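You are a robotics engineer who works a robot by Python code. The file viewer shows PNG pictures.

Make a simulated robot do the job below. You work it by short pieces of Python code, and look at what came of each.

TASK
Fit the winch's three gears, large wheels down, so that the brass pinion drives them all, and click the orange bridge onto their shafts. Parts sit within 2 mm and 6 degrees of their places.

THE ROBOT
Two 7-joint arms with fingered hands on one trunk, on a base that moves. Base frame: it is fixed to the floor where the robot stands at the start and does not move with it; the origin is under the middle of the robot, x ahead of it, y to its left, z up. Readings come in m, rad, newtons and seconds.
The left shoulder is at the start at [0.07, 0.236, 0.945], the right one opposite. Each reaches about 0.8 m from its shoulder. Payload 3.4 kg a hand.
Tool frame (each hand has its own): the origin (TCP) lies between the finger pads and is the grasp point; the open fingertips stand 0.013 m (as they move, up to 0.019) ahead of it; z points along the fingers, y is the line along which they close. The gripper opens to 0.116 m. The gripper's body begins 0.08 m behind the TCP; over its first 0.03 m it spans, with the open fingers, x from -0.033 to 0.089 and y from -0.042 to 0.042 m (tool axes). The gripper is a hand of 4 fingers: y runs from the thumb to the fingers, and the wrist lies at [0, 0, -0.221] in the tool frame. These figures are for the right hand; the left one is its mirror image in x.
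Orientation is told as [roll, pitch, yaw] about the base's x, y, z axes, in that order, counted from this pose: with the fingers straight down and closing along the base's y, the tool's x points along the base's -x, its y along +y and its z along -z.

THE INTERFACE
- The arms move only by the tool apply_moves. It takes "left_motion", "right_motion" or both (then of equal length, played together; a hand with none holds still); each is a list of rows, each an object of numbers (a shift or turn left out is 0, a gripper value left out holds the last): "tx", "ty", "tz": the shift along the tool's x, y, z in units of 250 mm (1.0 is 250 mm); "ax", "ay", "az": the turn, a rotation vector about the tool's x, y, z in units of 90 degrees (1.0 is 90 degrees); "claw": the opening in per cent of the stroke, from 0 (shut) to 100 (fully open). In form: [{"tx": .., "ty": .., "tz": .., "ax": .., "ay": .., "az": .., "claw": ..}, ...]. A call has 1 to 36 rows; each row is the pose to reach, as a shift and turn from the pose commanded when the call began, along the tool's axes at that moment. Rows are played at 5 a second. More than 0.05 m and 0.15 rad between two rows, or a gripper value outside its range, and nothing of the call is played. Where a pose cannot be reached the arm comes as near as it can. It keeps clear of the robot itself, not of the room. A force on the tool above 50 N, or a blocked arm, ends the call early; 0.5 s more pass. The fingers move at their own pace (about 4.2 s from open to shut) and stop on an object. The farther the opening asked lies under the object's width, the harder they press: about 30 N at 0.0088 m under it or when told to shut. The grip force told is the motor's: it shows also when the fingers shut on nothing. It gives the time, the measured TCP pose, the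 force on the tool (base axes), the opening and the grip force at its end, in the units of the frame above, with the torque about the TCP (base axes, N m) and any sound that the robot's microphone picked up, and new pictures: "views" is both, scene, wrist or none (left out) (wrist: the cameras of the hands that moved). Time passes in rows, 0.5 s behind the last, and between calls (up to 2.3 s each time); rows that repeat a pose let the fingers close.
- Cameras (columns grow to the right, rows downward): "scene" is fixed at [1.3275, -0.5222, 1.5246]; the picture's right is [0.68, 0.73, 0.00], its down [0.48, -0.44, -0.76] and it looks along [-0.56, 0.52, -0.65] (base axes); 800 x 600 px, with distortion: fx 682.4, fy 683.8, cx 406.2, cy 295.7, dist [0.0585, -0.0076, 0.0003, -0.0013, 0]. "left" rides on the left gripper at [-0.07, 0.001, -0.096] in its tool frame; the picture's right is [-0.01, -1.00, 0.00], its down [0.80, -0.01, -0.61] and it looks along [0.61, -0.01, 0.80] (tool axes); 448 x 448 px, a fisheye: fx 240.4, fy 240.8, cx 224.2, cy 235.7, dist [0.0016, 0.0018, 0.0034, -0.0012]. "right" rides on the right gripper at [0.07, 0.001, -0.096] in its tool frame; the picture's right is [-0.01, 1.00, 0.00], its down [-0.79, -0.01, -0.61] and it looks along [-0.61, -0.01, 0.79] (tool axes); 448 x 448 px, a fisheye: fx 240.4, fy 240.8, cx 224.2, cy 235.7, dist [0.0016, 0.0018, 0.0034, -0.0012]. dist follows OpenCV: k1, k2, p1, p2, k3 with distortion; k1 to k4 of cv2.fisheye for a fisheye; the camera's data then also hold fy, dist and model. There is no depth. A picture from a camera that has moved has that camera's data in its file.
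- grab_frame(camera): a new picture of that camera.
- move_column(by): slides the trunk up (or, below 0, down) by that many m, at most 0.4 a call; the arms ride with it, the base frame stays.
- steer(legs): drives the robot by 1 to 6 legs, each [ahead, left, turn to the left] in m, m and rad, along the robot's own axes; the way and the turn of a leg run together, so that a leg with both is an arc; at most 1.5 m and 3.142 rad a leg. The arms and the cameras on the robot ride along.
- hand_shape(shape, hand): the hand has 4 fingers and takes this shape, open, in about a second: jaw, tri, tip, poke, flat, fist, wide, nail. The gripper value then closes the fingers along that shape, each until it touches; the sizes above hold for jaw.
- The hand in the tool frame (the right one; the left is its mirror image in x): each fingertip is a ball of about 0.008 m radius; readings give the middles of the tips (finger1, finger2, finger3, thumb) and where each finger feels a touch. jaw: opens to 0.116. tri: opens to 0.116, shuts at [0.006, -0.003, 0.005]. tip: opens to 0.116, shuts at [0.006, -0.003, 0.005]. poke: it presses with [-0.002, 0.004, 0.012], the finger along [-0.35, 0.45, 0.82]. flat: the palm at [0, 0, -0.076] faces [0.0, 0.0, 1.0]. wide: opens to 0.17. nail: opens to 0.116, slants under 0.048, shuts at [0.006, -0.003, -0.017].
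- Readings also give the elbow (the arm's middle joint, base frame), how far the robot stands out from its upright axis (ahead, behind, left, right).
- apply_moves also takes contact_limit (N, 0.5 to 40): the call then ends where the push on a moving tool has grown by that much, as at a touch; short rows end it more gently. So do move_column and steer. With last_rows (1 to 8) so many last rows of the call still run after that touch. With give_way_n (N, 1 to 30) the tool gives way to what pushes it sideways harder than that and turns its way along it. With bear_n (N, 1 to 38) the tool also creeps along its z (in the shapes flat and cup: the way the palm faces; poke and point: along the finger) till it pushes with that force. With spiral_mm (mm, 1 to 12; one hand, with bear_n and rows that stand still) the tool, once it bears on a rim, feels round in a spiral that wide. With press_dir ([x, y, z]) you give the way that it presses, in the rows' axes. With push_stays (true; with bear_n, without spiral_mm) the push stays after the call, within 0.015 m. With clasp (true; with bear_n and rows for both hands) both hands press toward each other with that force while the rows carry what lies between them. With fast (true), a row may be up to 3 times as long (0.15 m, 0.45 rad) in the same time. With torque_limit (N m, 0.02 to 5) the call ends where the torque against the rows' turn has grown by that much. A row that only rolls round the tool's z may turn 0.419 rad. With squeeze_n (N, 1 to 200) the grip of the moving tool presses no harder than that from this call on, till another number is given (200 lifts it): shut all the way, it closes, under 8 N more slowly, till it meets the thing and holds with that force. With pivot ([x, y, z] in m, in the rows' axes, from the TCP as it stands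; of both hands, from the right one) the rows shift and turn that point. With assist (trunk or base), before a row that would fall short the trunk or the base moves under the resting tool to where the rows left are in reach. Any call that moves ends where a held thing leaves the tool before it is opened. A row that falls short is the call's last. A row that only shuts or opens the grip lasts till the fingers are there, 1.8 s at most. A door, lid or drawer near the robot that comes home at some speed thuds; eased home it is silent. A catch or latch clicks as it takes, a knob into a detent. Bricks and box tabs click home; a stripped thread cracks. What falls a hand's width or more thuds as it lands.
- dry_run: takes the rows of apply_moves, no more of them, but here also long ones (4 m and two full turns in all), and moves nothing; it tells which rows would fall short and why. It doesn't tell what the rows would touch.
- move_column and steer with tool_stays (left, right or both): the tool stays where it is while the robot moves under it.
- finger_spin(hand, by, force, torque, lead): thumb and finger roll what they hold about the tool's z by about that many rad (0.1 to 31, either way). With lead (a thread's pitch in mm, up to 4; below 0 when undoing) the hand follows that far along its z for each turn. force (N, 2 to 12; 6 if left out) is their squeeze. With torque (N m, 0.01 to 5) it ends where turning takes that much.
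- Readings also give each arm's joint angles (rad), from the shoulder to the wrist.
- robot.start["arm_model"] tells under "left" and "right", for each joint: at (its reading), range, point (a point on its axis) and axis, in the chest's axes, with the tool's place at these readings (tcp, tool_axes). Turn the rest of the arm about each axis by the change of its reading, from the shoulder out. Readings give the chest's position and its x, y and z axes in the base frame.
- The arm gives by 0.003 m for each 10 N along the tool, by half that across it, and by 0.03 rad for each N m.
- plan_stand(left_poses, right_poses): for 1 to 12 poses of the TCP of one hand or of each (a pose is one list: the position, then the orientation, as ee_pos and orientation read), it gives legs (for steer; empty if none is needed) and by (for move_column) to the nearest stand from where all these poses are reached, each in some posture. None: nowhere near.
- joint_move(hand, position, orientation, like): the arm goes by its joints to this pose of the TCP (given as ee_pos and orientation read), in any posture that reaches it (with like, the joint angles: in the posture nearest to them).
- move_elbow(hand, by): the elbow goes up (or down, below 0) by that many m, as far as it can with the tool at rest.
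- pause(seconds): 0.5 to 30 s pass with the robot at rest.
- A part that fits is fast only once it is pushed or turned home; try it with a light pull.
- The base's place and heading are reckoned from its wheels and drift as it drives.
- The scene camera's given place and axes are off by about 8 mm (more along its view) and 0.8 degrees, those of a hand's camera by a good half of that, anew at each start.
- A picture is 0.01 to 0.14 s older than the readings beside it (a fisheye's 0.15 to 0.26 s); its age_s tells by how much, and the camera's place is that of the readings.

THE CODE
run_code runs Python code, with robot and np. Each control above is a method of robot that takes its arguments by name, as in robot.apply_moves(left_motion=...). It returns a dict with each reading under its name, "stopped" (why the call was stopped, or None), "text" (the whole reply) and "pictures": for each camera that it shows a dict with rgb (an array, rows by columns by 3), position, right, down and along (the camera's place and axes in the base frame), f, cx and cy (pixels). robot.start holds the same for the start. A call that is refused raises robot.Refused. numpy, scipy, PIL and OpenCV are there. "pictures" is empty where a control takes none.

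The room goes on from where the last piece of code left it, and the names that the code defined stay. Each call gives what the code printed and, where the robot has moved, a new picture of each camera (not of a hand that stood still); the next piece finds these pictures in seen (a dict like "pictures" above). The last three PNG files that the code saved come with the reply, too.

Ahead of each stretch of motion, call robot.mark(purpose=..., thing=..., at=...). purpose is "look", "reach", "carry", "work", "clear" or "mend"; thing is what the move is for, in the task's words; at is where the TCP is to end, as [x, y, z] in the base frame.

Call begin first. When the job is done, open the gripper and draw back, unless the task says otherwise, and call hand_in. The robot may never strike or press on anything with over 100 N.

Request:
begin()

```text
The code runs in /workdir/runs/start0.
time_s: 0.0
left_ee_pos: [0.4848, 0.2354, 1.066]
left_orientation: [0.0, 0.0, -0.001]
left_force: [-0.1, 0.1, -0.1]
left_moment: [0.0, 0.0, 0.0]
left_gripper_width: 0.116
left_finger_force: 0.0
left_shape: jaw
left_fingertips: [[-0.0191, 0.0661, 0.0052], [0.019, 0.0656, 0.0045], [0.0195, -0.0664, 0.0055], [-0.0188, -0.0662, 0.0047]]
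left_joint angles: [2.499, 0.461, -2.061, 0.979, -0.878, 2.011, -1.103]
left_elbow: [0.2324, 0.3329, 1.1438]
right_ee_pos: [0.3857, -0.1423, 1.0674]
right_orientation: [0.0, 0.002, 0.0]
right_force: [0.5, 0.3, 0.1]
right_moment: [0.0, -0.01, 0.01]
right_gripper_width: 0.1161
right_finger_force: 0.1
right_shape: jaw
right_fingertips: [[0.0198, 0.0665, 0.005], [-0.0187, 0.0657, 0.0053], [-0.0189, -0.066, 0.0056], [0.0194, -0.0659, 0.0041]]
right_joint angles: [2.501, 0.552, -1.71, 1.429, -0.803, 2.011, 2.569]
right_elbow: [0.223, -0.3537, 1.1404]
trunk travel left (down, up): [-0.452, 0.488]
robot x, y, heading: [-0.0001, 0.0018, -0.001]
stands out: [0.581, 0.263, 0.409, 0.424]
chest position: [0.0029, -0.0003, 0.9455]
chest axes: [[1.0, 0.0, -0.0026], [0.0, 1.0, -0.0001], [0.0026, 0.0001, 1.0]]
at 0 s; pictures: scene, right, left
```

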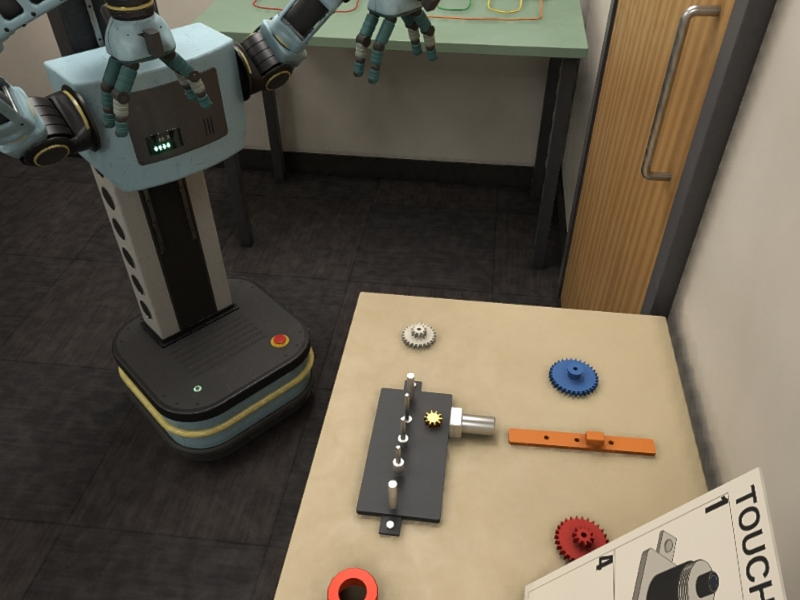

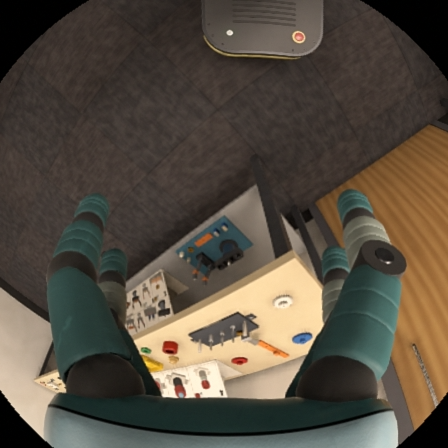

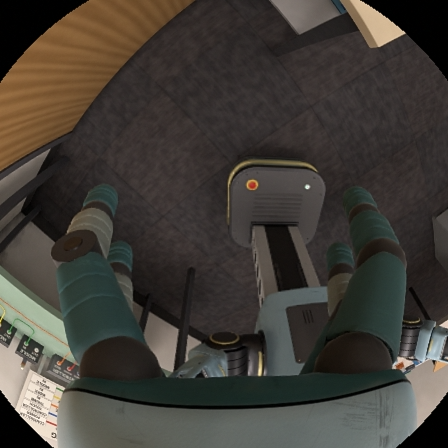

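```python
from PIL import Image
import cv2, json
S=robot.start
print(S.keys())
for k,v in S['pictures'].items():
    print(k,{a:(b if a!='rgb' else b.shape) for a,b in v.items()})
print(S['arm_model'])
sc=S['pictures']['scene']['rgb']
def crop(img,box,s,name):
    im=Image.fromarray(img).crop(box); im=im.resize((im.width*s,im.height*s),Image.BICUBIC); im.save(name)
crop(sc,(320,290,700,600),3,'a.png')
crop(sc,(345,360,515,545),6,'b.png')
crop(S['pictures']['right']['rgb'],(130,250,340,400),5,'c.png')
```

```text
dict_keys(['stopped', 'text', 'time_s', 'left_ee_pos', 'left_orientation', 'left_force', 'left_moment', 'left_gripper_width', 'left_finger_force', 'left_shape', 'left_fingertips', 'left_joint angles', 'left_elbow', 'right_ee_pos', 'right_orientation', 'right_force', 'right_moment', 'right_gripper_width', 'right_finger_force', 'right_shape', 'right_fingertips', 'right_joint angles', 'right_elbow', 'trunk travel left (down, up)', 'robot x, y, heading', 'stands out', 'chest position', 'chest axes', 'pictures', 'arm_model'])
scene {'position': array([ 1.3275, -0.5222,  1.5246]), 'right': array([0.6802, 0.733 , 0.    ]), 'down': array([ 0.4761, -0.4419, -0.7603]), 'along': array([-0.5573,  0.5172, -0.6496]), 'f': 682.4, 'cx': 406.2, 'cy': 295.7, 'fy': 683.8, 'dist': array([ 0.0585, -0.0076,  0.0003, -0.0013,  0.    ]), 'model': 'radial', 'age_s': 0.086, 'rgb': (600, 800, 3)}
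right {'position': array([ 0.3157, -0.1423,  1.1618]), 'right': array([ 1.1e-02,  1.0e+00, -5.0e-04]), 'down': array([ 0.7954, -0.0084,  0.6059]), 'along': array([ 0.6059, -0.0071, -0.7956]), 'f': 240.4, 'cx': 224.2, 'cy': 235.7, 'fy': 240.8, 'dist': array([ 0.0016,  0.0018,  0.0034, -0.0012]), 'model': 'fisheye', 'age_s': 0.239, 'rgb': (448, 448, 3)}
left {'position': array([0.556 , 0.2344, 1.1602]), 'right': array([ 0.0094, -1.    ,  0.0016]), 'down': array([-0.7937, -0.0064,  0.6084]), 'along': array([-0.6083, -0.007 , -0.7937]), 'f': 240.4, 'cx': 224.2, 'cy': 235.7, 'fy': 240.8, 'dist': array([ 0.0016,  0.0018,  0.0034, -0.0012]), 'model': 'fisheye', 'age_s': 0.218, 'rgb': (448, 448, 3)}
{'left': {'at': [2.50001, 0.46147, -2.06211, 0.98, -0.8786, 2.00992, -1.1034], 'range': [[-1.15192, 2.96706], [-0.40143, 2.56563], [-2.56563, 2.56563], [0.03491, 2.51327], [-2.86234, 2.86234], [-2.00713, 2.00713], [-3.00197, 3.00197]], 'point': [[0.0676, 0.1691, 0.0003], [0.0676, 0.236, 0.0003], [0.1114, 0.2725, 0.0593], [0.2312, 0.3351, 0.1978], [0.3125, 0.3187, 0.256], [0.4789, 0.2346, 0.3444], [0.4791, 0.2346, 0.2894]], 'axis': [[0.0, -1.0, -0.0001], [-0.8027, -0.0001, 0.5964], [-0.534, -0.4452, -0.7188], [0.5824, 0.4225, -0.6945], [-0.8064, 0.4077, -0.4283], [0.4504, 0.8928, 0.0018], [-0.004, 0.0, 1.0]], 'slides': [False, False, False, False, False, False, False], 'tcp': [0.4798, 0.2346, 0.123], 'tool_axes': [[-1.0, -0.0003, -0.004], [-0.0003, 1.0, 0.0], [0.004, 0.0, -1.0]]}, 'right': {'at': [2.50158, 0.55205, -1.71095, 1.42908, -0.80338, 2.01027, 2.56825], 'range': [[-1.15192, 2.96706], [-0.40143, 2.56563], [-2.56563, 2.56563], [0.03491, 2.51327], [-2.86234, 2.86234], [-2.00713, 2.00713], [-3.00197, 3.00197]], 'point': [[0.0676, -0.1693, 0.0002], [0.0676, -0.2362, 0.0002], [0.1092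, -0.2793, 0.0564], [0.2183, -0.3555, 0.1969], [0.2784, -0.2999, 0.2565], [0.3793, -0.143, 0.3447], [0.3795, -0.143, 0.2897]], 'axis': [[0.0, -1.0, -0.0001], [0.8036, 0.0001, -0.5952], [0.5068, -0.5245, 0.6842], [-0.7521, 0.1189, 0.6483], [0.4887, 0.7605, 0.4275], [-0.8404, 0.542, -0.0034], [0.0041, 0.0001, -1.0]], 'slides': [False, False, False, False, False, False, False], 'tcp': [0.3802, -0.1429, 0.1233], 'tool_axes': [[-1.0, -0.0005, -0.0041], [-0.0005, 1.0, 0.0001], [0.0041, 0.0001, -1.0]]}}
at 0 s; pictures: a.png, b.png, c.png
```

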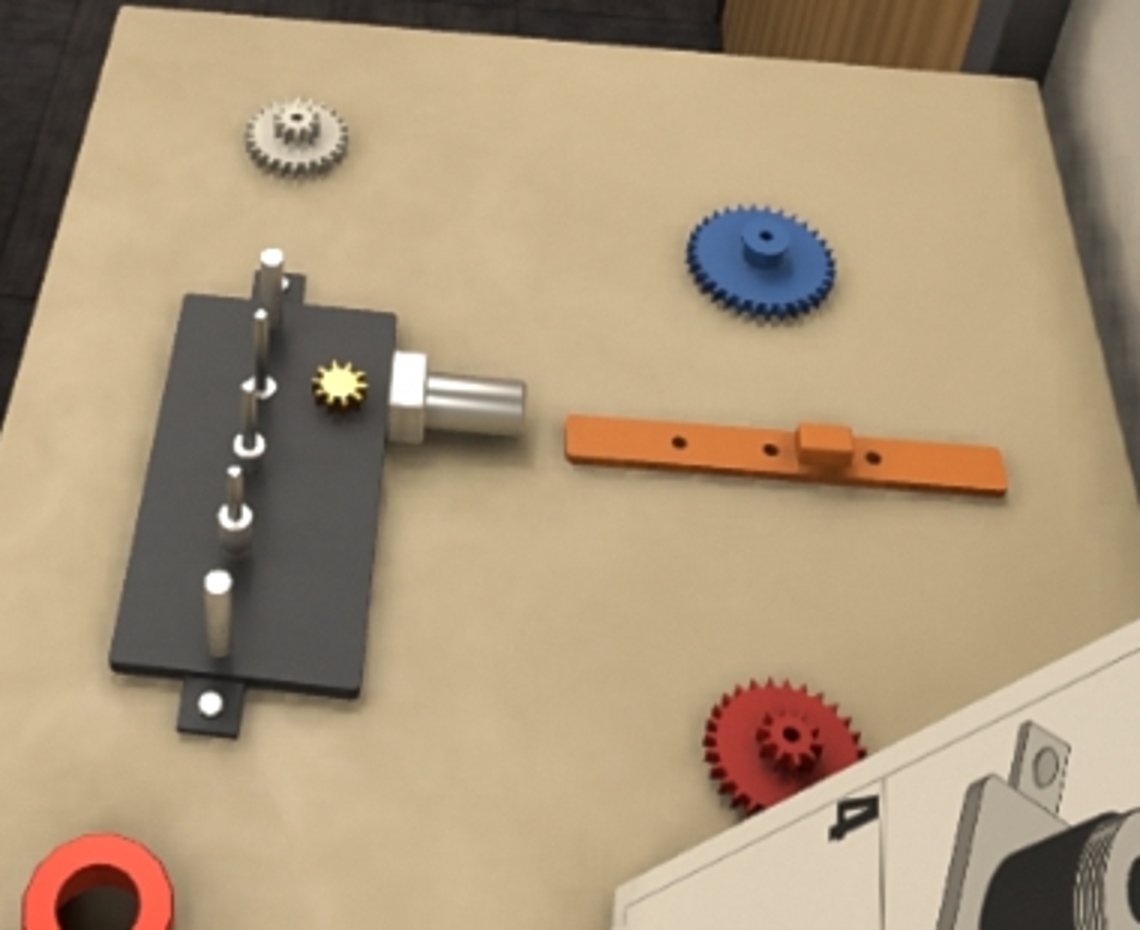

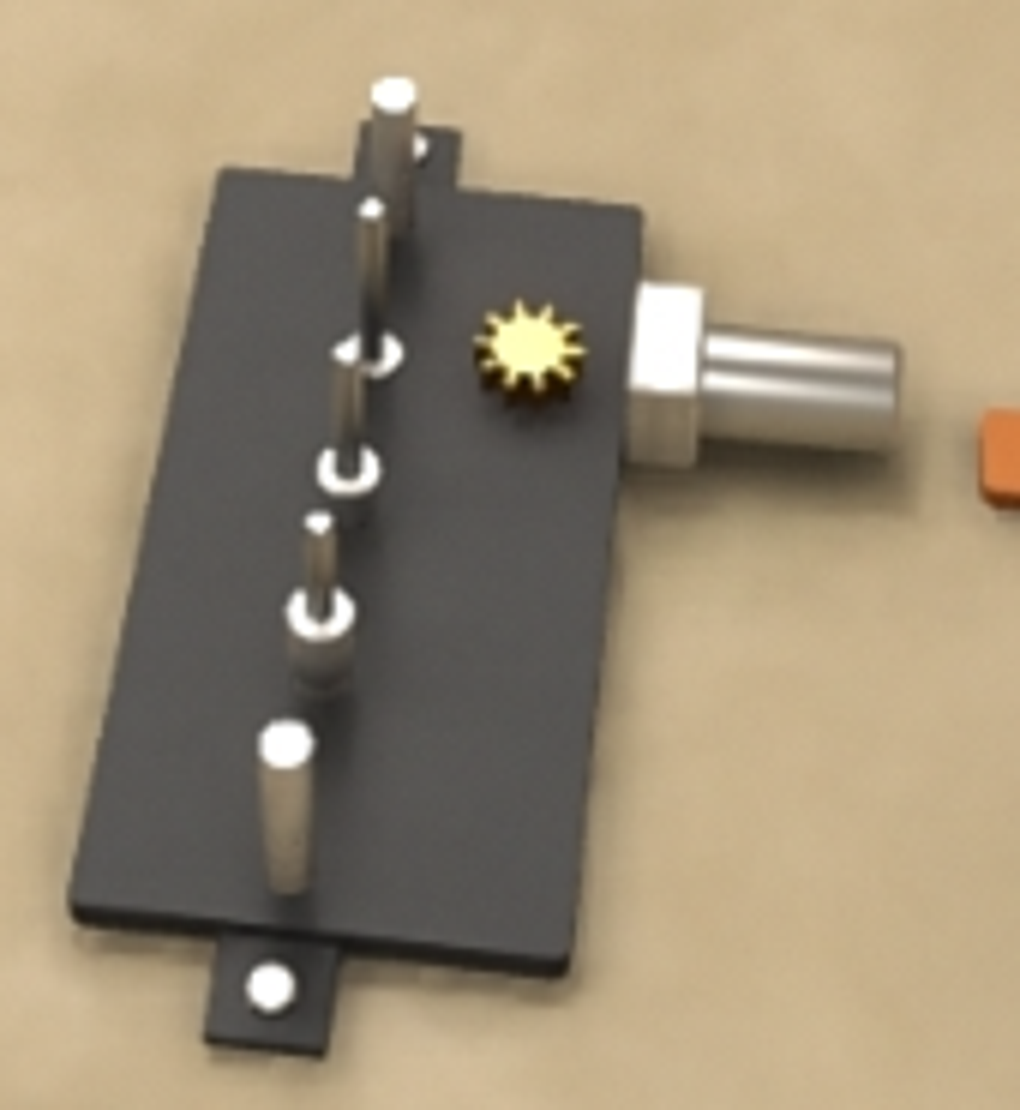

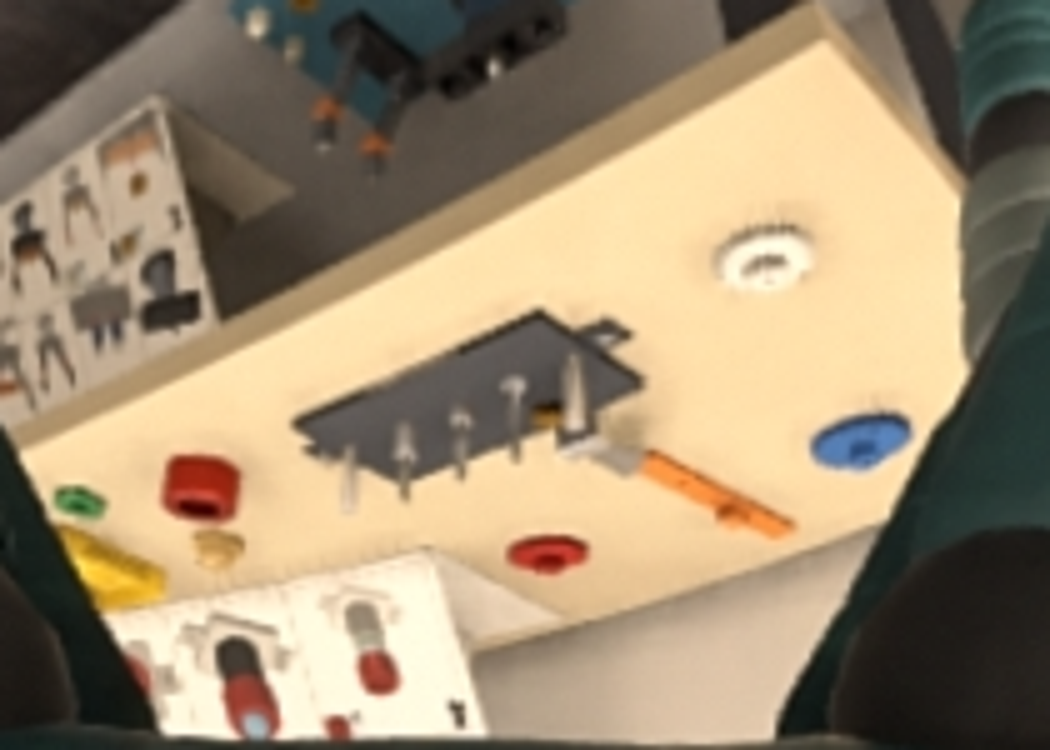

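```python
from scipy.spatial.transform import Rotation as Rot
from scipy.optimize import least_squares
np.set_printoptions(precision=4,suppress=True,linewidth=160)
def Kof(c): return np.array([[c['f'],0,c['cx']],[0,c['fy'],c['cy']],[0,0,1.]])
def Rof(c): return np.array([c['right'],c['down'],c['along']]).T
def ray(c,uv):
    p=np.array(uv,float).reshape(-1,1,2)
    if c['model']=='fisheye':
        q=p.reshape(-1,2); x=(q[:,0]-c['cx'])/c['f']; y=(q[:,1]-c['cy'])/c['fy']
        td=np.hypot(x,y); t=td.copy(); k=c['dist']
        for _ in range(20): t=td/(1+k[0]*t**2+k[1]*t**4+k[2]*t**6+k[3]*t**8)
        s=np.sin(t)/np.maximum(td,1e-9); d=np.c_[x*s,y*s,np.cos(t)]
    else:
        q=cv2.undistortPoints(p,Kof(c),np.array(c['dist'])).reshape(-1,2); d=np.c_[q,np.ones(len(q))]
    d=d@Rof(c).T; d/=np.linalg.norm(d,axis=1)[:,None]
    return d if np.ndim(uv)>1 else d[0]
def proj(c,P):
    P=np.array(P,float); one=P.ndim==1
    q=(P.reshape(-1,3)-c['position'])@Rof(c)
    if c['model']=='fisheye':
        r=np.hypot(q[:,0],q[:,1]); t=np.arctan2(r,q[:,2]); k=c['dist']
        td=t*(1+k[0]*t**2+k[1]*t**4+k[2]*t**6+k[3]*t**8); s=td/np.maximum(r,1e-12)
        uv=np.c_[c['cx']+c['f']*q[:,0]*s,c['cy']+c['fy']*q[:,1]*s]
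    else:
        uv=cv2.projectPoints(q.reshape(-1,1,3),np.zeros(3),np.zeros(3),Kof(c),np.array(c['dist']))[0].reshape(-1,2)
    return uv[0] if one else uv
def onz(c,uv,z):
    d=ray(c,uv); o=np.array(c['position'])
    return o+d*((z-o[2])/d[...,2])[...,None] if d.ndim>1 else o+d*(z-o[2])/d[2]
def tri(obs):
    A=np.zeros((3,3));b=np.zeros(3)
    for c,uv in obs:
        d=ray(c,uv);M=np.eye(3)-np.outer(d,d);A+=M;b+=M@c['position']
    p=np.linalg.solve(A,b)
    return p,[round(float(np.linalg.norm(np.cross(p-c['position'],ray(c,uv))))*1000,1) for c,uv in obs]
C0=S['pictures']['scene']; R0=S['pictures']['right']
a=lambda x,y:(320+x/3-.5,290+y/3-.5)
b=lambda x,y:(345+x/6-.5,360+y/6-.5)
cc=lambda x,y:(130+x/5-.5,250+y/5-.5)
for n,u,v in [('corner',a(121,8),cc(825,40)),('white',a(297,118),cc(768,268)),('blue',a(766,236),cc(865,453)),('red',a(791,735),cc(549,566)),
  ('post far',b(394,94),cc(575,425)),('post near',b(286,744),cc(349,508)),('s1',b(372,207),cc(516,460)),('s3',b(318,521),cc(405,497)),
  ('plate c1',b(219,170),cc(540,315)),('plate c2',b(73,903),cc(294,424)),('bridge end',a(1004,470),cc(790,532))]:
    print(n,*tri([(C0,u),(R0,v)]))
```

```text
corner [0.6494 0.0022 0.8017] [1.2, 1.2]
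white [ 0.7895 -0.0006  0.8161] [3.1, 3.1]
blue [0.9997 0.1025 0.8175] [4.5, 4.5]
red [ 1.1579 -0.095   0.8149] [2.4, 2.4]
post far [ 0.8734 -0.095   0.8517] [1.3, 1.3]
post near [ 0.9802 -0.2226  0.8494] [0.7, 0.7]
s1 [ 0.8987 -0.1252  0.8586] [1.4, 1.4]
s3 [ 0.9498 -0.1871  0.8561] [1.1, 1.1]
plate c1 [ 0.8335 -0.113   0.8078] [1.2, 1.2]
plate c2 [ 0.9557 -0.2568  0.8051] [0.1, 0.1]
bridge end [1.1434 0.0812 0.8041] [1.5, 1.5]
at 0 s; pictures: none, as the robot has not moved
```

```python
def topview(c,z,x0,x1,y0,y1,res,O=np.zeros(2),th=0.,grid=0.05):
    xs=np.arange(x1,x0,-res); ys=np.arange(y1,y0,-res)
    X,Y=np.meshgrid(xs,ys,indexing='ij')
    cs,sn=np.cos(th),np.sin(th)
    P=np.c_[O[0]+cs*X.ravel()-sn*Y.ravel(),O[1]+sn*X.ravel()+cs*Y.ravel(),np.full(X.size,z)]
    uv=proj(c,P).reshape(*X.shape,2).astype(np.float32)
    im=cv2.remap(c['rgb'],uv[...,0],uv[...,1],cv2.INTER_CUBIC).copy()
    if grid:
        for x in np.arange(np.ceil(x0/grid),np.floor(x1/grid)+1)*grid:
            r=int(round((x1-x)/res)); cv2.line(im,(0,r),(12,r),(0,255,0),1); cv2.putText(im,'%.2f'%x,(14,r+4),0,.4,(0,255,0),1)
            for y in np.arange(np.ceil(y0/grid),np.floor(y1/grid)+1)*grid:
                q=int(round((y1-y)/res)); cv2.circle(im,(q,r),1,(0,255,0),-1)
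        for y in np.arange(np.ceil(y0/grid),np.floor(y1/grid)+1)*grid:
            q=int(round((y1-y)/res)); cv2.putText(im,'%.2f'%y,(q-15,12),0,.4,(0,255,0),1)
    return im
Image.fromarray(topview(C0,0.80,0.5,1.4,-0.5,0.4,0.001)).save('a.png')
for n,u in [('corner',a(121,8)),('corner2',a(1036,78)),('edge',(275,599)),('backedge',(707,488))]:
    print(n,onz(C0,u,0.80))
for n,u in [('floor leg far table',(541,267)),('leg2',(246,246)),('door bottom',(562,305))]:
    print(n,onz(C0,u,0.0))
Image.fromarray(topview(R0,0.80,0.2,1.8,-1.2,0.6,0.002,grid=.1)).save('b.png')
Image.fromarray(np.hstack([topview(R0,0.0,-.6,1.6,-1.5,1.0,0.004,grid=.2),topview(S['pictures']['left'],0.0,-.6,1.6,-1.5,1.0,0.004,grid=.2)])).save('c.png')
```

```text
corner [0.6475 0.0049 0.8   ]
corner2 [1.0172 0.3201 0.8   ]
edge [ 0.975  -0.3857  0.8   ]
backedge [1.2185 0.0787 0.8   ]
floor leg far table [0.2339 1.1568 0.    ]
leg2 [-0.5977  0.4468  0.    ]
door bottom [0.4129 1.0447 0.    ]
at 0 s; pictures: a.png, b.png, c.png
```

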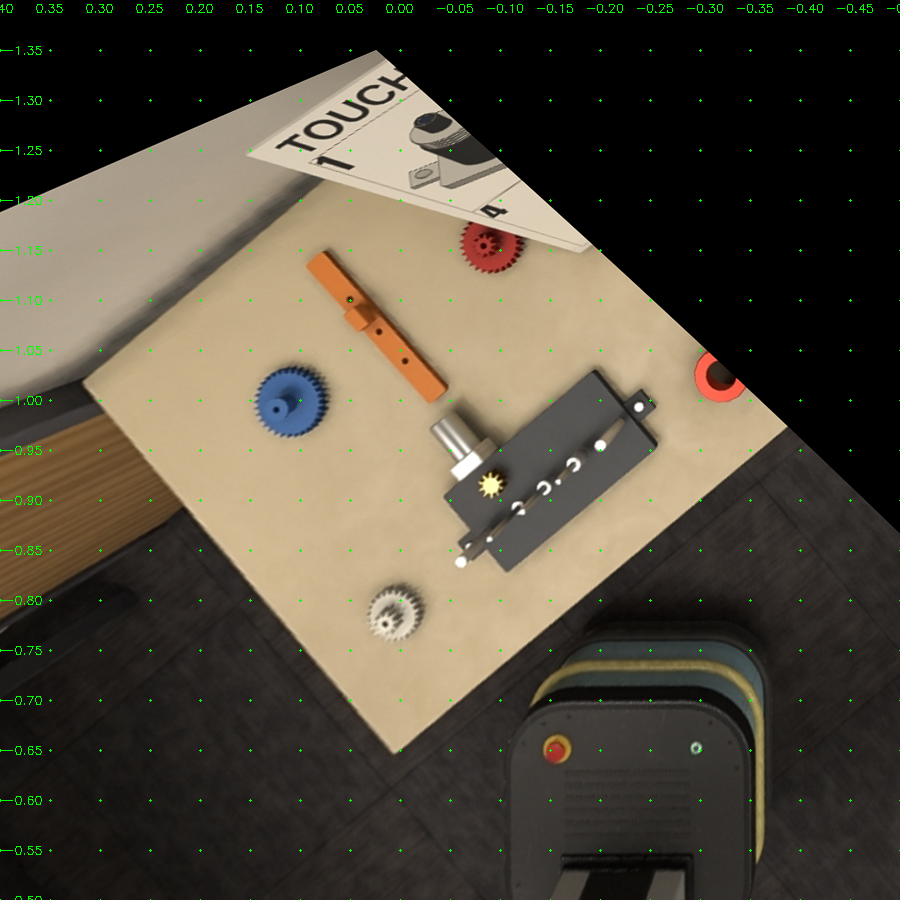

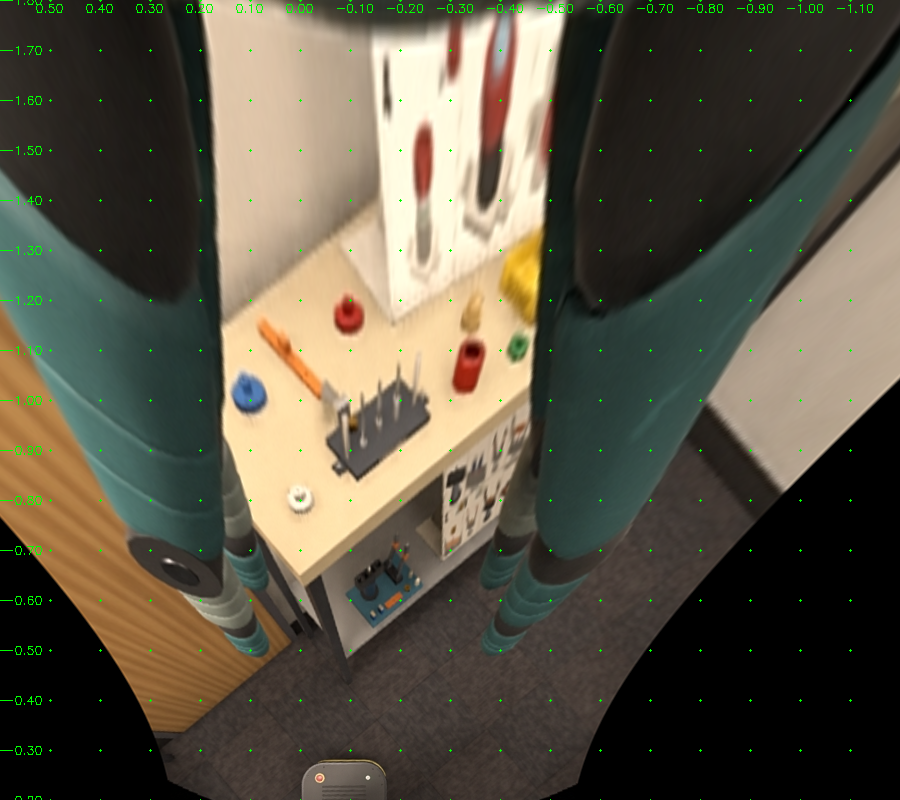

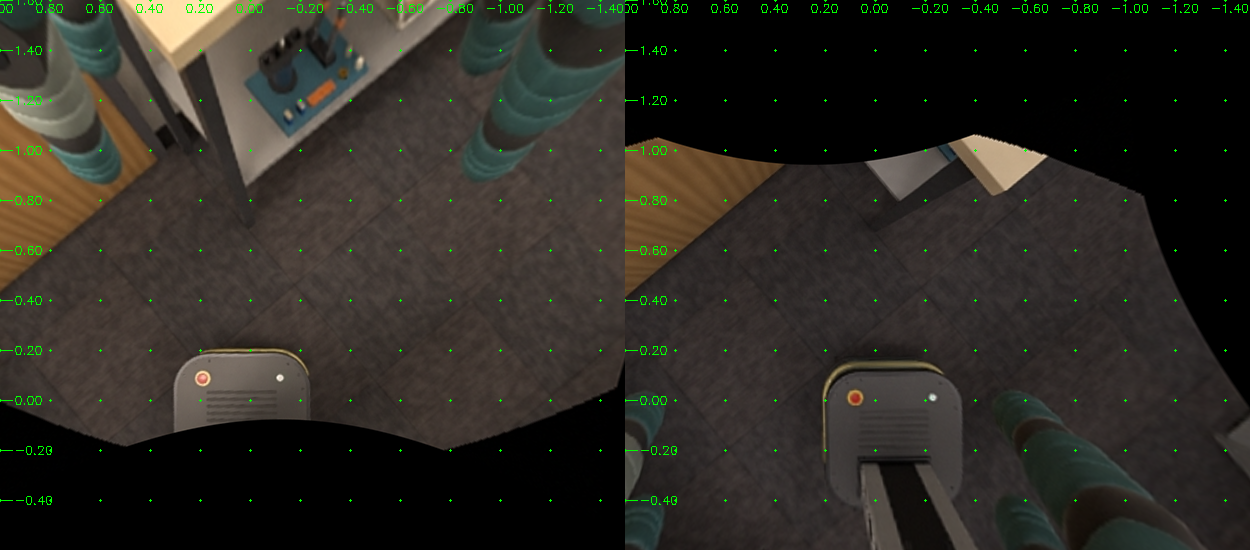

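```python
TH=np.radians(40.2); TO=np.array([0.6475,0.005])
U=np.array([np.cos(TH),np.sin(TH),0]);V=np.array([-np.sin(TH),np.cos(TH),0]);Z=np.array([0,0,1.])
def T(p): p=np.array(p); return np.stack([(p[...,:2]-TO)@U[:2],(p[...,:2]-TO)@V[:2],p[...,2]],-1)
def B(u,v,z): return np.r_[TO,0]+u*U+v*V+z*Z
print('card foot',T(onz(R0,cc(430,548),0.8)),T(onz(R0,cc(568,622),0.8)),T(onz(C0,a(616,888),0.8)))
for vv in (-0.47,-0.48,-0.49):
    d=ray(C0,(759,467)); t=(vv-T(C0['position'])[1])/(d@V); print('top',T(C0['position']+t*d), proj(R0,C0['position']+t*d))
print('estop',tri([(C0,(279.5,340)),(R0,(299,37)),(S['pictures']['left'],(252,185))]))
Image.fromarray(topview(C0,0.808,0.03,0.46,-0.47,-0.04,0.0004,TO,TH,grid=.05)).save('a.png')
ims=[np.array(Image.fromarray(sc).crop((x-35,y-30,x+35,y+30)).resize((700,600),Image.LANCZOS)) for x,y in [(419,335),(574,377),(581,539),(595,441)]]
Image.fromarray(np.vstack([np.hstack(ims[:2]),np.hstack(ims[2:])])).save('b.png')
Image.fromarray(topview(C0,0.28,-.4,.4,-.4,.4,0.001,grid=.1)).save('c.png')
```

```text
card foot [ 0.2648 -0.4703  0.8   ] [ 0.4641 -0.4956  0.8   ] [ 0.2628 -0.4633  0.8   ]
top [ 0.4236 -0.47    1.0516] [244.3554 429.7123]
top [ 0.417  -0.48    1.0643] [241.1201 433.0633]
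top [ 0.4105 -0.49    1.0771] [237.8535 436.3979]
estop (array([0.1383, 0.1173, 0.2594]), [5.8, 2.5, 7.9])
at 0 s; pictures: a.png, b.png, c.png
```

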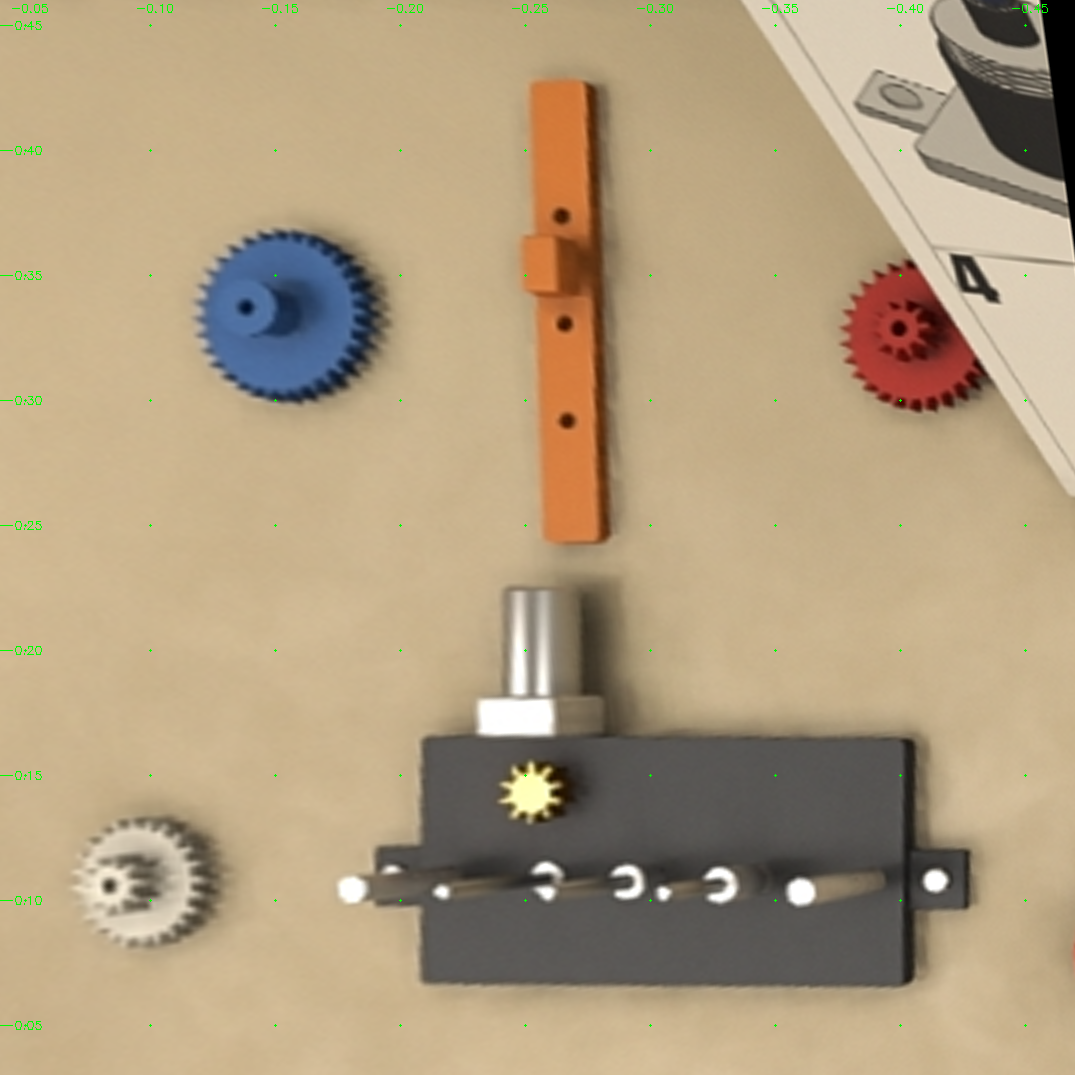

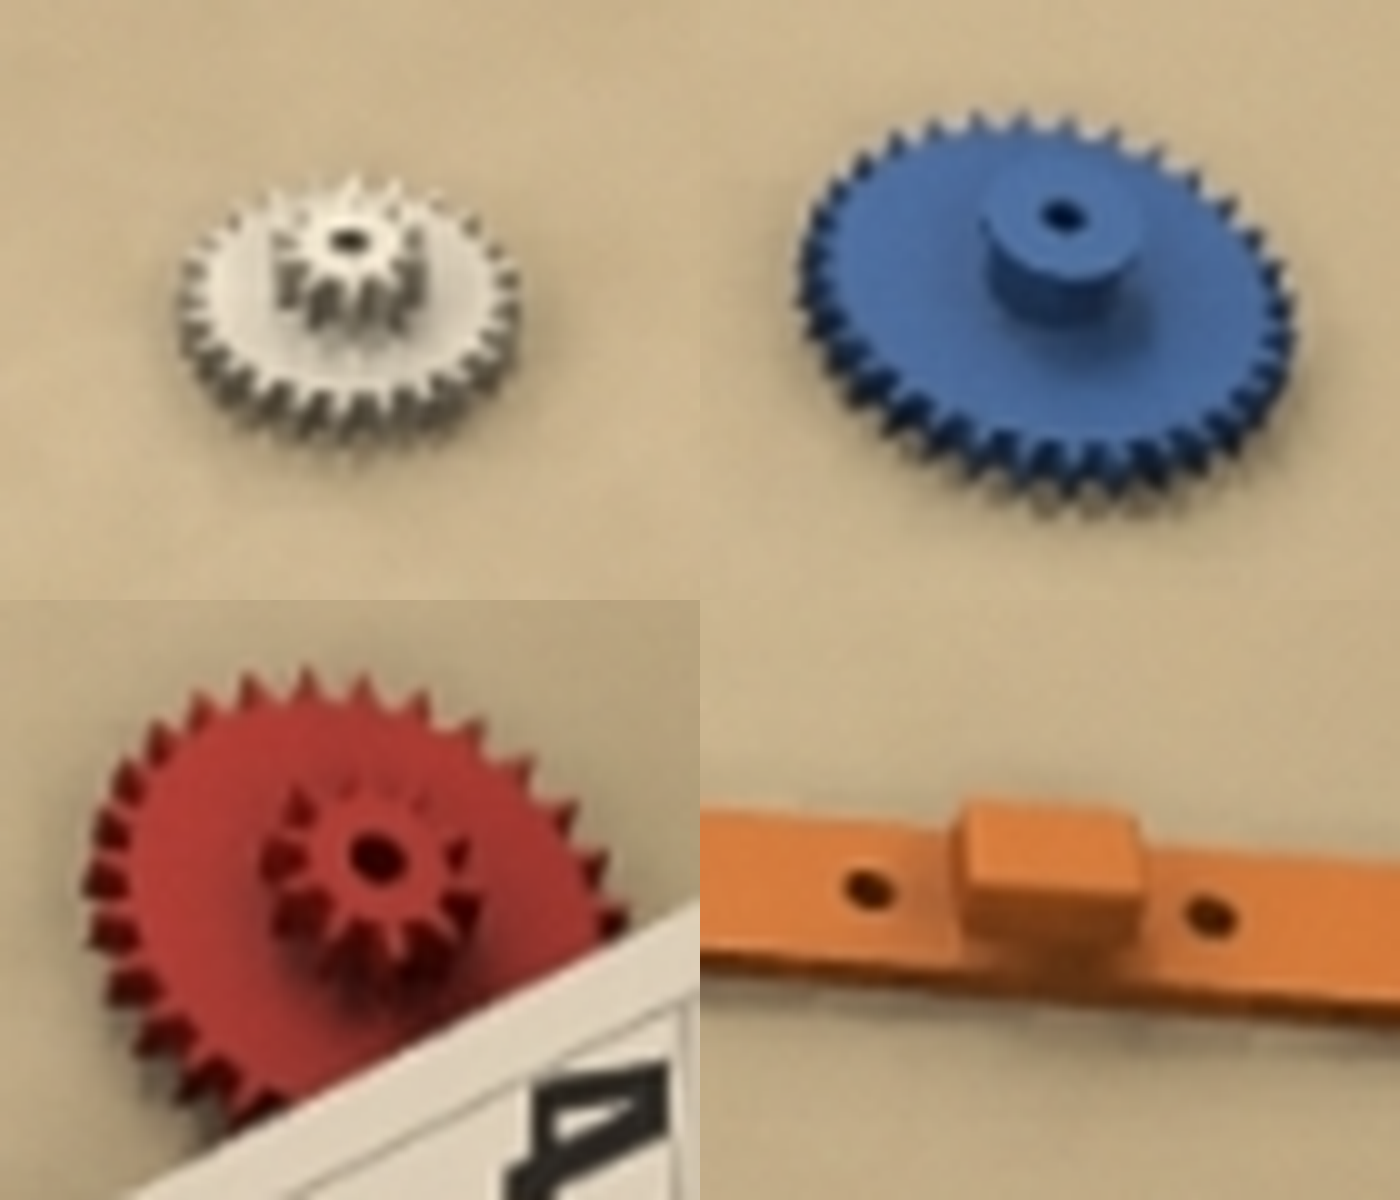

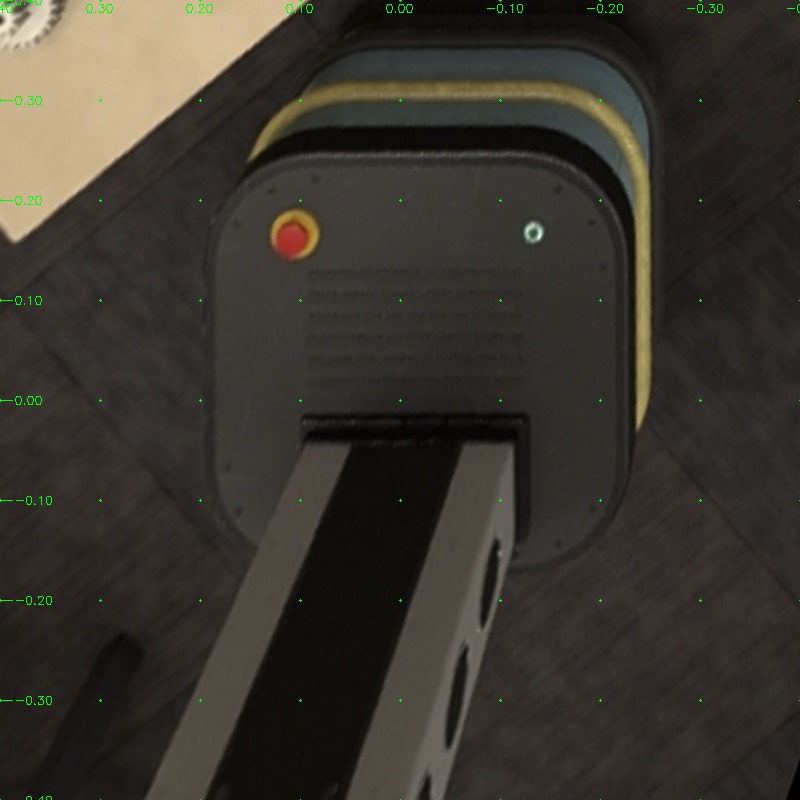

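```python
R_DOWN=np.diag([-1.,1,-1])
def Rtool(o): return Rot.from_euler('xyz',o).as_matrix()@R_DOWN
AM=S['arm_model']['left']
def fk(q,AM=AM):
    R=np.eye(3);t=np.zeros(3);pts=[]
    for i in range(7):
        ax=np.array(AM['axis'][i]);p=np.array(AM['point'][i]);pts.append(R@p+t)
        Ri=Rot.from_rotvec(ax/np.linalg.norm(ax)*(q[i]-AM['at'][i])).as_matrix()
        t=R@(p-Ri@p)+t;R=R@Ri
    return R@np.array(AM['tcp'])+t,R@np.array(AM['tool_axes']).T,pts
lo,hi=np.array(AM['range']).T
def ik(p,R,q0):
    def f(q):
        pp,RR,_=fk(q); return np.r_[(pp-p)*10,Rot.from_matrix(RR@R.T).as_rotvec()*3,0.01*(q-q0)]
    r=least_squares(f,np.clip(q0,lo+1e-3,hi-1e-3),bounds=(lo,hi)); return r.x,np.linalg.norm(r.fun[:6])
for hd,cu,cv,hz in [(0,-0.39,-0.39,1.125),(0.2,-0.36,-0.42,1.125)]:
    cb=B(cu,cv,hz);Rb=Rot.from_euler('z',hd).as_matrix(); print('stand',cb,hd)
    q=np.array(AM['at'])
    for n,u,v,z,yaw in [('mid',.1,-.35,1.1,60),('white',.105,-.096,.82,130),('s1',.107,-.26,.88,130),('red',.325,-.406,.82,130),('s2',.107,-.3,.84,130),('blue',.332,-.153,.82,130),('s3',.107,-.34,.85,130),('bridge',.352,-.265,.82,221),('s',.107,-.32,.87,130)]:
        q,e=ik(Rb.T@(B(u,v,z)-cb),Rb.T@Rtool([0,0,np.radians(yaw)]),q)
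        print(n,q,round(e,4),'elbow',T(cb+Rb@fk(q)[2][3]))
poses=[list(B(u,v,z))+[0,0,float(np.radians(y))] for u,v,z,y in [(.105,-.096,.82,130),(.107,-.26,.88,130),(.325,-.406,.82,130),(.332,-.153,.82,130),(.352,-.265,.82,-139),(.107,-.34,.85,130)]]
r=robot.plan_stand(left_poses=[[float(x) for x in p] for p in poses]);print(r['text'])
```

```text
stand [ 0.6013 -0.5446  1.125 ] 0
mid [ 2.6965  1.3543 -2.1378  2.0039 -1.132   1.9666  0.1482] 0.0001 elbow [ 0.0205 -0.0851  1.1931]
white [ 2.104   2.4513 -2.0219  2.085  -1.9672  1.6932  0.4005] 0.0001 elbow [-0.1836 -0.0014  1.0153]
s1 [ 2.2178  2.002  -2.1724  2.2809 -1.7649  1.7383  1.0403] 0.0001 elbow [-0.0683 -0.0147  1.0563]
red [ 1.5831  0.8833 -1.932   0.9462 -1.353   1.295   0.7288] 0.0003 elbow [ 0.0878 -0.2304  1.1181]
s2 [ 1.5999  1.747  -1.827   2.2427 -1.7166  1.399   1.2069] 0.0001 elbow [-0.0247 -0.0309  1.1174]
blue [ 1.4958  1.4001 -1.7957  0.9977 -1.4174  1.3162  0.2774] 0.0002 elbow [ 0.0408 -0.0985  1.1136]
s3 [ 1.5474  1.6021 -1.7383  2.215  -1.6842  1.4203  1.3194] 0.0001 elbow [ 0.0059 -0.0566  1.1201]
bridge [ 1.4369  1.1425 -1.6853  0.8993 -1.4666  1.3539  2.0349] 0.0002 elbow [ 0.0722 -0.1614  1.1038]
s [ 1.4799  1.6881 -1.6071  2.2472 -1.6406  1.4678  1.2605] 0.0001 elbow [-0.0113 -0.0411  1.1246]
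stand [ 0.6436 -0.5482  1.125 ] 0.2
mid [ 2.7542  1.0969 -2.2782  1.99   -0.9874  1.7494  0.0378] 0.0001 elbow [-0.0124 -0.0753  1.2519]
white [ 2.1102  2.2235 -2.1489  2.0956 -1.9114  1.6199  0.4558] 0.0001 elbow [-0.1791  0.0144  1.0361]
s1 [ 2.1483  1.7092 -2.2059  2.2749 -1.6669  1.5747  1.0882] 0.0001 elbow [-0.0582 -0.0038  1.103 ]
red [ 1.5801  0.6518 -1.9376  0.9133 -1.3374  1.2945  0.7252] 0.0003 elbow [ 0.0872 -0.2312  1.1178]
s2 [ 1.6592  1.5132 -1.8894  2.2326 -1.7082  1.3886  1.2292] 0.0001 elbow [-0.0185 -0.0285  1.1203]
blue [ 1.5133  1.1886 -1.801   0.9998 -1.4335  1.3239  0.2945] 0.0002 elbow [ 0.0414 -0.0935  1.1118]
s3 [ 1.5788  1.3705 -1.7687  2.201  -1.6804  1.4185  1.3367] 0.0001 elbow [ 0.0108 -0.055   1.1206]
bridge [ 1.4577  0.9234 -1.6943  0.8849 -1.4876  1.3649  2.0433] 0.0002 elbow [ 0.0725 -0.1589  1.1011]
s [ 1.533   1.4579 -1.6535  2.2351 -1.6467  1.4808  1.2787] 0.0001 elbow [-0.0063 -0.0386  1.1209]
legs: [[0.675, -0.45, 0.0]]
by: 0.0
at 0 s; pictures: scene
```

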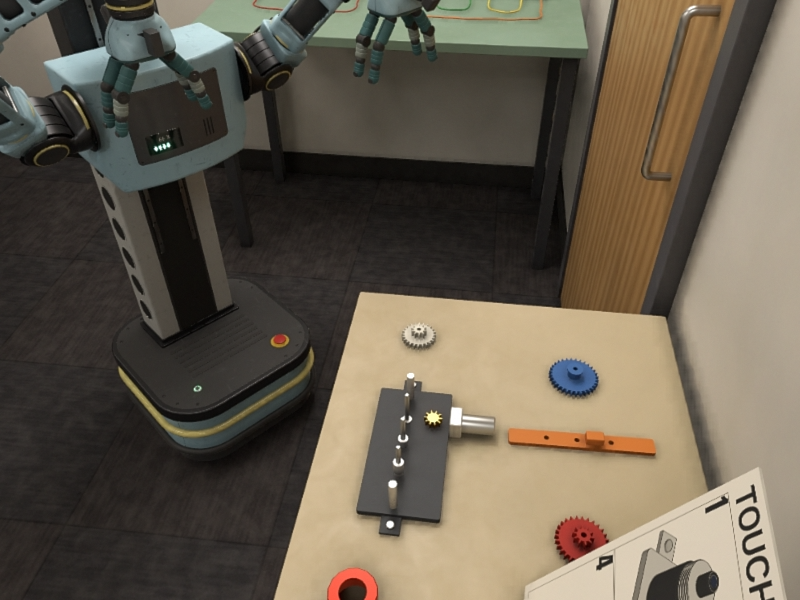

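```python
goal=B(-0.36,-0.41,0); hd=0.2
d=Rot.from_euler('z',-hd/2).apply(goal)/(np.sin(hd/2)/(hd/2))
robot.mark(purpose='reach',thing='white gear',at=[float(x) for x in goal+Rot.from_euler('z',hd).apply([0.485,0.235,1.216])])
r=robot.move_column(by=0.15); print(r['stopped'])
r=robot.steer(legs=[[float(d[0]),float(d[1]),hd]]); print(r['text'])
```

```text
None
time_s: 6.9
left_ee_pos: [1.0641, -0.2329, 1.2156]
left_orientation: [-0.002, 0.0, 0.169]
left_force: [0.3, 0.2, 0.1]
left_moment: [-0.01, 0.06, 0.0]
left_gripper_width: 0.116
left_finger_force: 0.0
left_shape: jaw
left_fingertips: [[-0.0191, 0.0661, 0.0052], [0.019, 0.0656, 0.0045], [0.0195, -0.0664, 0.0055], [-0.0188, -0.0662, 0.0047]]
left_joint angles: [2.501, 0.464, -2.061, 0.983, -0.88, 2.011, -1.101]
left_elbow: [0.8004, -0.1775, 1.2923]
right_ee_pos: [1.0288, -0.6214, 1.2173]
right_orientation: [-0.001, 0.0, 0.172]
right_force: [0.0, -0.1, -0.5]
right_moment: [0.0, 0.05, 0.02]
right_gripper_width: 0.1161
right_finger_force: 0.0
right_shape: jaw
right_fingertips: [[0.0198, 0.0665, 0.005], [-0.0187, 0.0657, 0.0053], [-0.0189, -0.066, 0.0056], [0.0194, -0.0659, 0.0041]]
right_joint angles: [2.503, 0.552, -1.712, 1.429, -0.801, 2.011, 2.569]
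right_elbow: [0.9036, -0.86, 1.293]
trunk travel left (down, up): [-0.602, 0.338]
robot x, y, heading: [0.6267, -0.5473, 0.172]
stands out: [0.579, 0.263, 0.411, 0.424]
chest position: [0.628, -0.546, 1.0961]
chest axes: [[0.9855, 0.1697, -0.0016], [-0.1697, 0.9855, -0.0009], [0.0014, 0.0011, 1.0]]
at 7 s; pictures: scene, right, left
```

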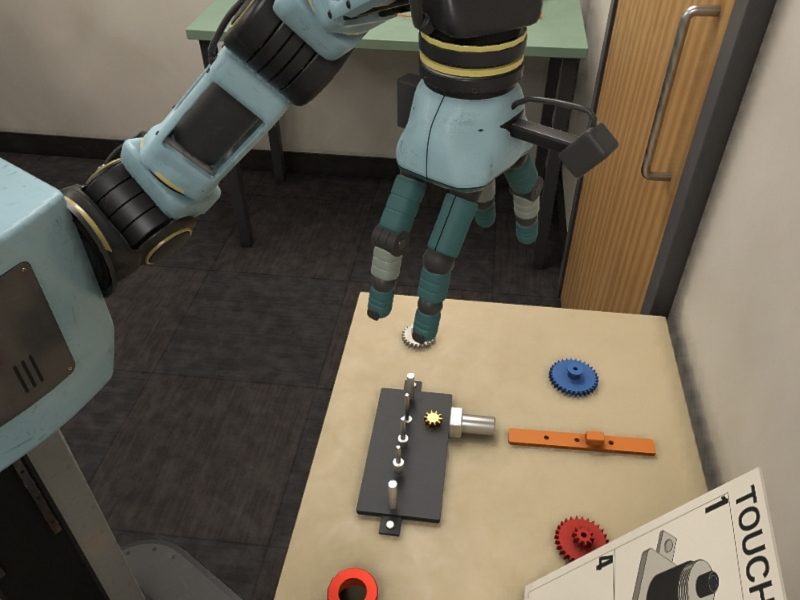

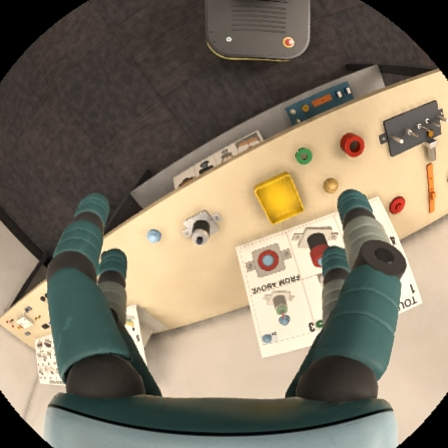

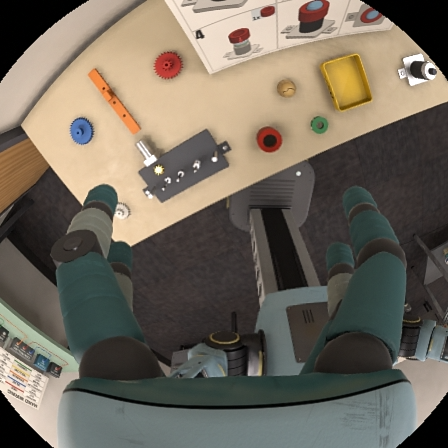

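```python
LOG={}
def snap(name,scene=True):
    g=robot.grab_frame(camera='left'); e={'L':g['pictures']['left'],'r':g}
    if scene: e['C']=robot.grab_frame(camera='scene')['pictures']['scene']
    LOG[name]=e; return e
last=r
e=snap('p0'); print(e['r']['text']); print(e['C']['position'],e['L']['position'])
e['mv']=r
def pose(r): return np.array(r['left_ee_pos']),Rtool(r['left_orientation'])
def row(p0,R0,p,R,claw=None):
    t=R0.T@(p-p0)/0.25; w=Rot.from_matrix(R0.T@R).as_rotvec()/(np.pi/2)
    d=dict(tx=t[0],ty=t[1],tz=t[2],ax=w[0],ay=w[1],az=w[2])
    if claw is not None: d['claw']=claw
    return {k:float(v) for k,v in d.items()}
def Ry(deg): return Rtool([0,0,np.radians(deg)])
def path(p0,R0,pts,R1,claw=None,step=0.035,astep=0.13,rot_span=(0,1)):
    # Bezier curve through control points, rotation spread along it
    from math import comb
    P=np.array([p0]+list(pts)); n=len(P)-1; s=np.linspace(0,1,400)
    Cv=sum(comb(n,i)*((1-s)**(n-i)*s**i)[:,None]*P[i] for i in range(n+1))
    L=np.r_[0,np.cumsum(np.linalg.norm(np.diff(Cv,axis=0),axis=1))]
    w=Rot.from_matrix(R0.T@R1).as_rotvec()
    N=int(max(1,np.ceil(L[-1]/step),np.ceil(np.linalg.norm(w)/astep/(rot_span[1]-rot_span[0]))))
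    rows=[]
    for k in range(1,N+1):
        f=k/N; p=np.array([np.interp(f*L[-1],L,Cv[:,j]) for j in range(3)]) if L[-1]>1e-9 else P[-1]
        g=np.clip((f-rot_span[0])/(rot_span[1]-rot_span[0]),0,1)
        rows.append(row(p0,R0,p,R0@Rot.from_rotvec(w*g).as_matrix(),claw))
    return rows
def show(r):
    print('t',r['time_s'],'stopped:',r['stopped'])
    print(' T',T(r['left_ee_pos']),'ori',np.degrees(r['left_orientation']))
    print('\n'.join(' '+l for l in r['text'].split('\n') if not l.startswith(('right_','trunk','robot x','stands','chest axes','time_s','left_ori'))))
def act(rows,**k):
    global last
    last=robot.apply_moves(left_motion=rows,**k); show(last); return last
def mark(p,t,at): robot.mark(purpose=p,thing=t,at=[float(x) for x in at])
p0,Rr=pose(last)
rows=path(p0,Rr,[B(0.13,-0.25,1.04)],Ry(85))
print(robot.dry_run(left_motion=rows)['text'])
mark('reach','white gear',B(0.105,-0.096,0.82))
r=robot.hand_shape(shape='tri',hand='left'); show(r)
act(rows); e=snap('p1'); e['mv']=last
Image.fromarray(e['L']['rgb']).resize((1344,1344),Image.BICUBIC).save('a.png')
```

```text
taken
[ 1.3275 -0.5222  1.5246] [ 1.1333 -0.2207  1.3106]
every row is in reach
left fingertips at the last pose, as now bent (base frame): [[0.843, -0.078, 1.036], [0.84, -0.116, 1.036], [0.971, -0.128, 1.036], [0.974, -0.09, 1.036]]
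t 7.8 stopped: None
 T [ 0.1646 -0.4522  1.2149] ori [0.     0.1146 9.683 ]
 left_ee_pos: [1.0651, -0.2341, 1.2149]
 left_force: [-0.1, 0.7, -0.2]
 left_moment: [0.0, -0.03, -0.02]
 left_gripper_width: 0.116
 left_finger_force: 0.0
 left_shape: tri
 left_fingertips: [[-0.0191, 0.0661, 0.0052], [0.019, 0.0656, 0.0045], [0.0195, -0.0664, 0.0055], [-0.0188, -0.0662, 0.0047]]
 left_joint angles: [2.499, 0.463, -2.061, 0.981, -0.88, 2.011, -1.103]
 left_elbow: [0.7978, -0.1768, 1.2931]
 chest position: [0.6289, -0.5478, 1.0938]
t 11.3 stopped: None
 T [ 0.1287 -0.2493  1.0407] ori [-0.1719 -0.0573 85.1988]
 left_ee_pos: [0.9067, -0.1024, 1.0407]
 left_force: [-0.2, 0.0, 0.4]
 left_moment: [-0.01, -0.02, 0.0]
 left_gripper_width: 0.116
 left_finger_force: 0.2
 left_shape: tri
 left_fingertips: [[-0.0191, 0.0661, 0.0052], [0.019, 0.0656, 0.0045], [0.0195, -0.0664, 0.0055], [-0.0188, -0.0662, 0.0047]]
 left_joint angles: [2.679, 1.501, -2.155, 2.004, -1.278, 2.005, 0.291]
 left_elbow: [0.6419, -0.0306, 1.1271]
 left joints allow a turn about the tool's z of: [3.142, -2.618]
 chest position: [0.6284, -0.5456, 1.0951]
at 11 s; pictures: scene, left, a.png
```

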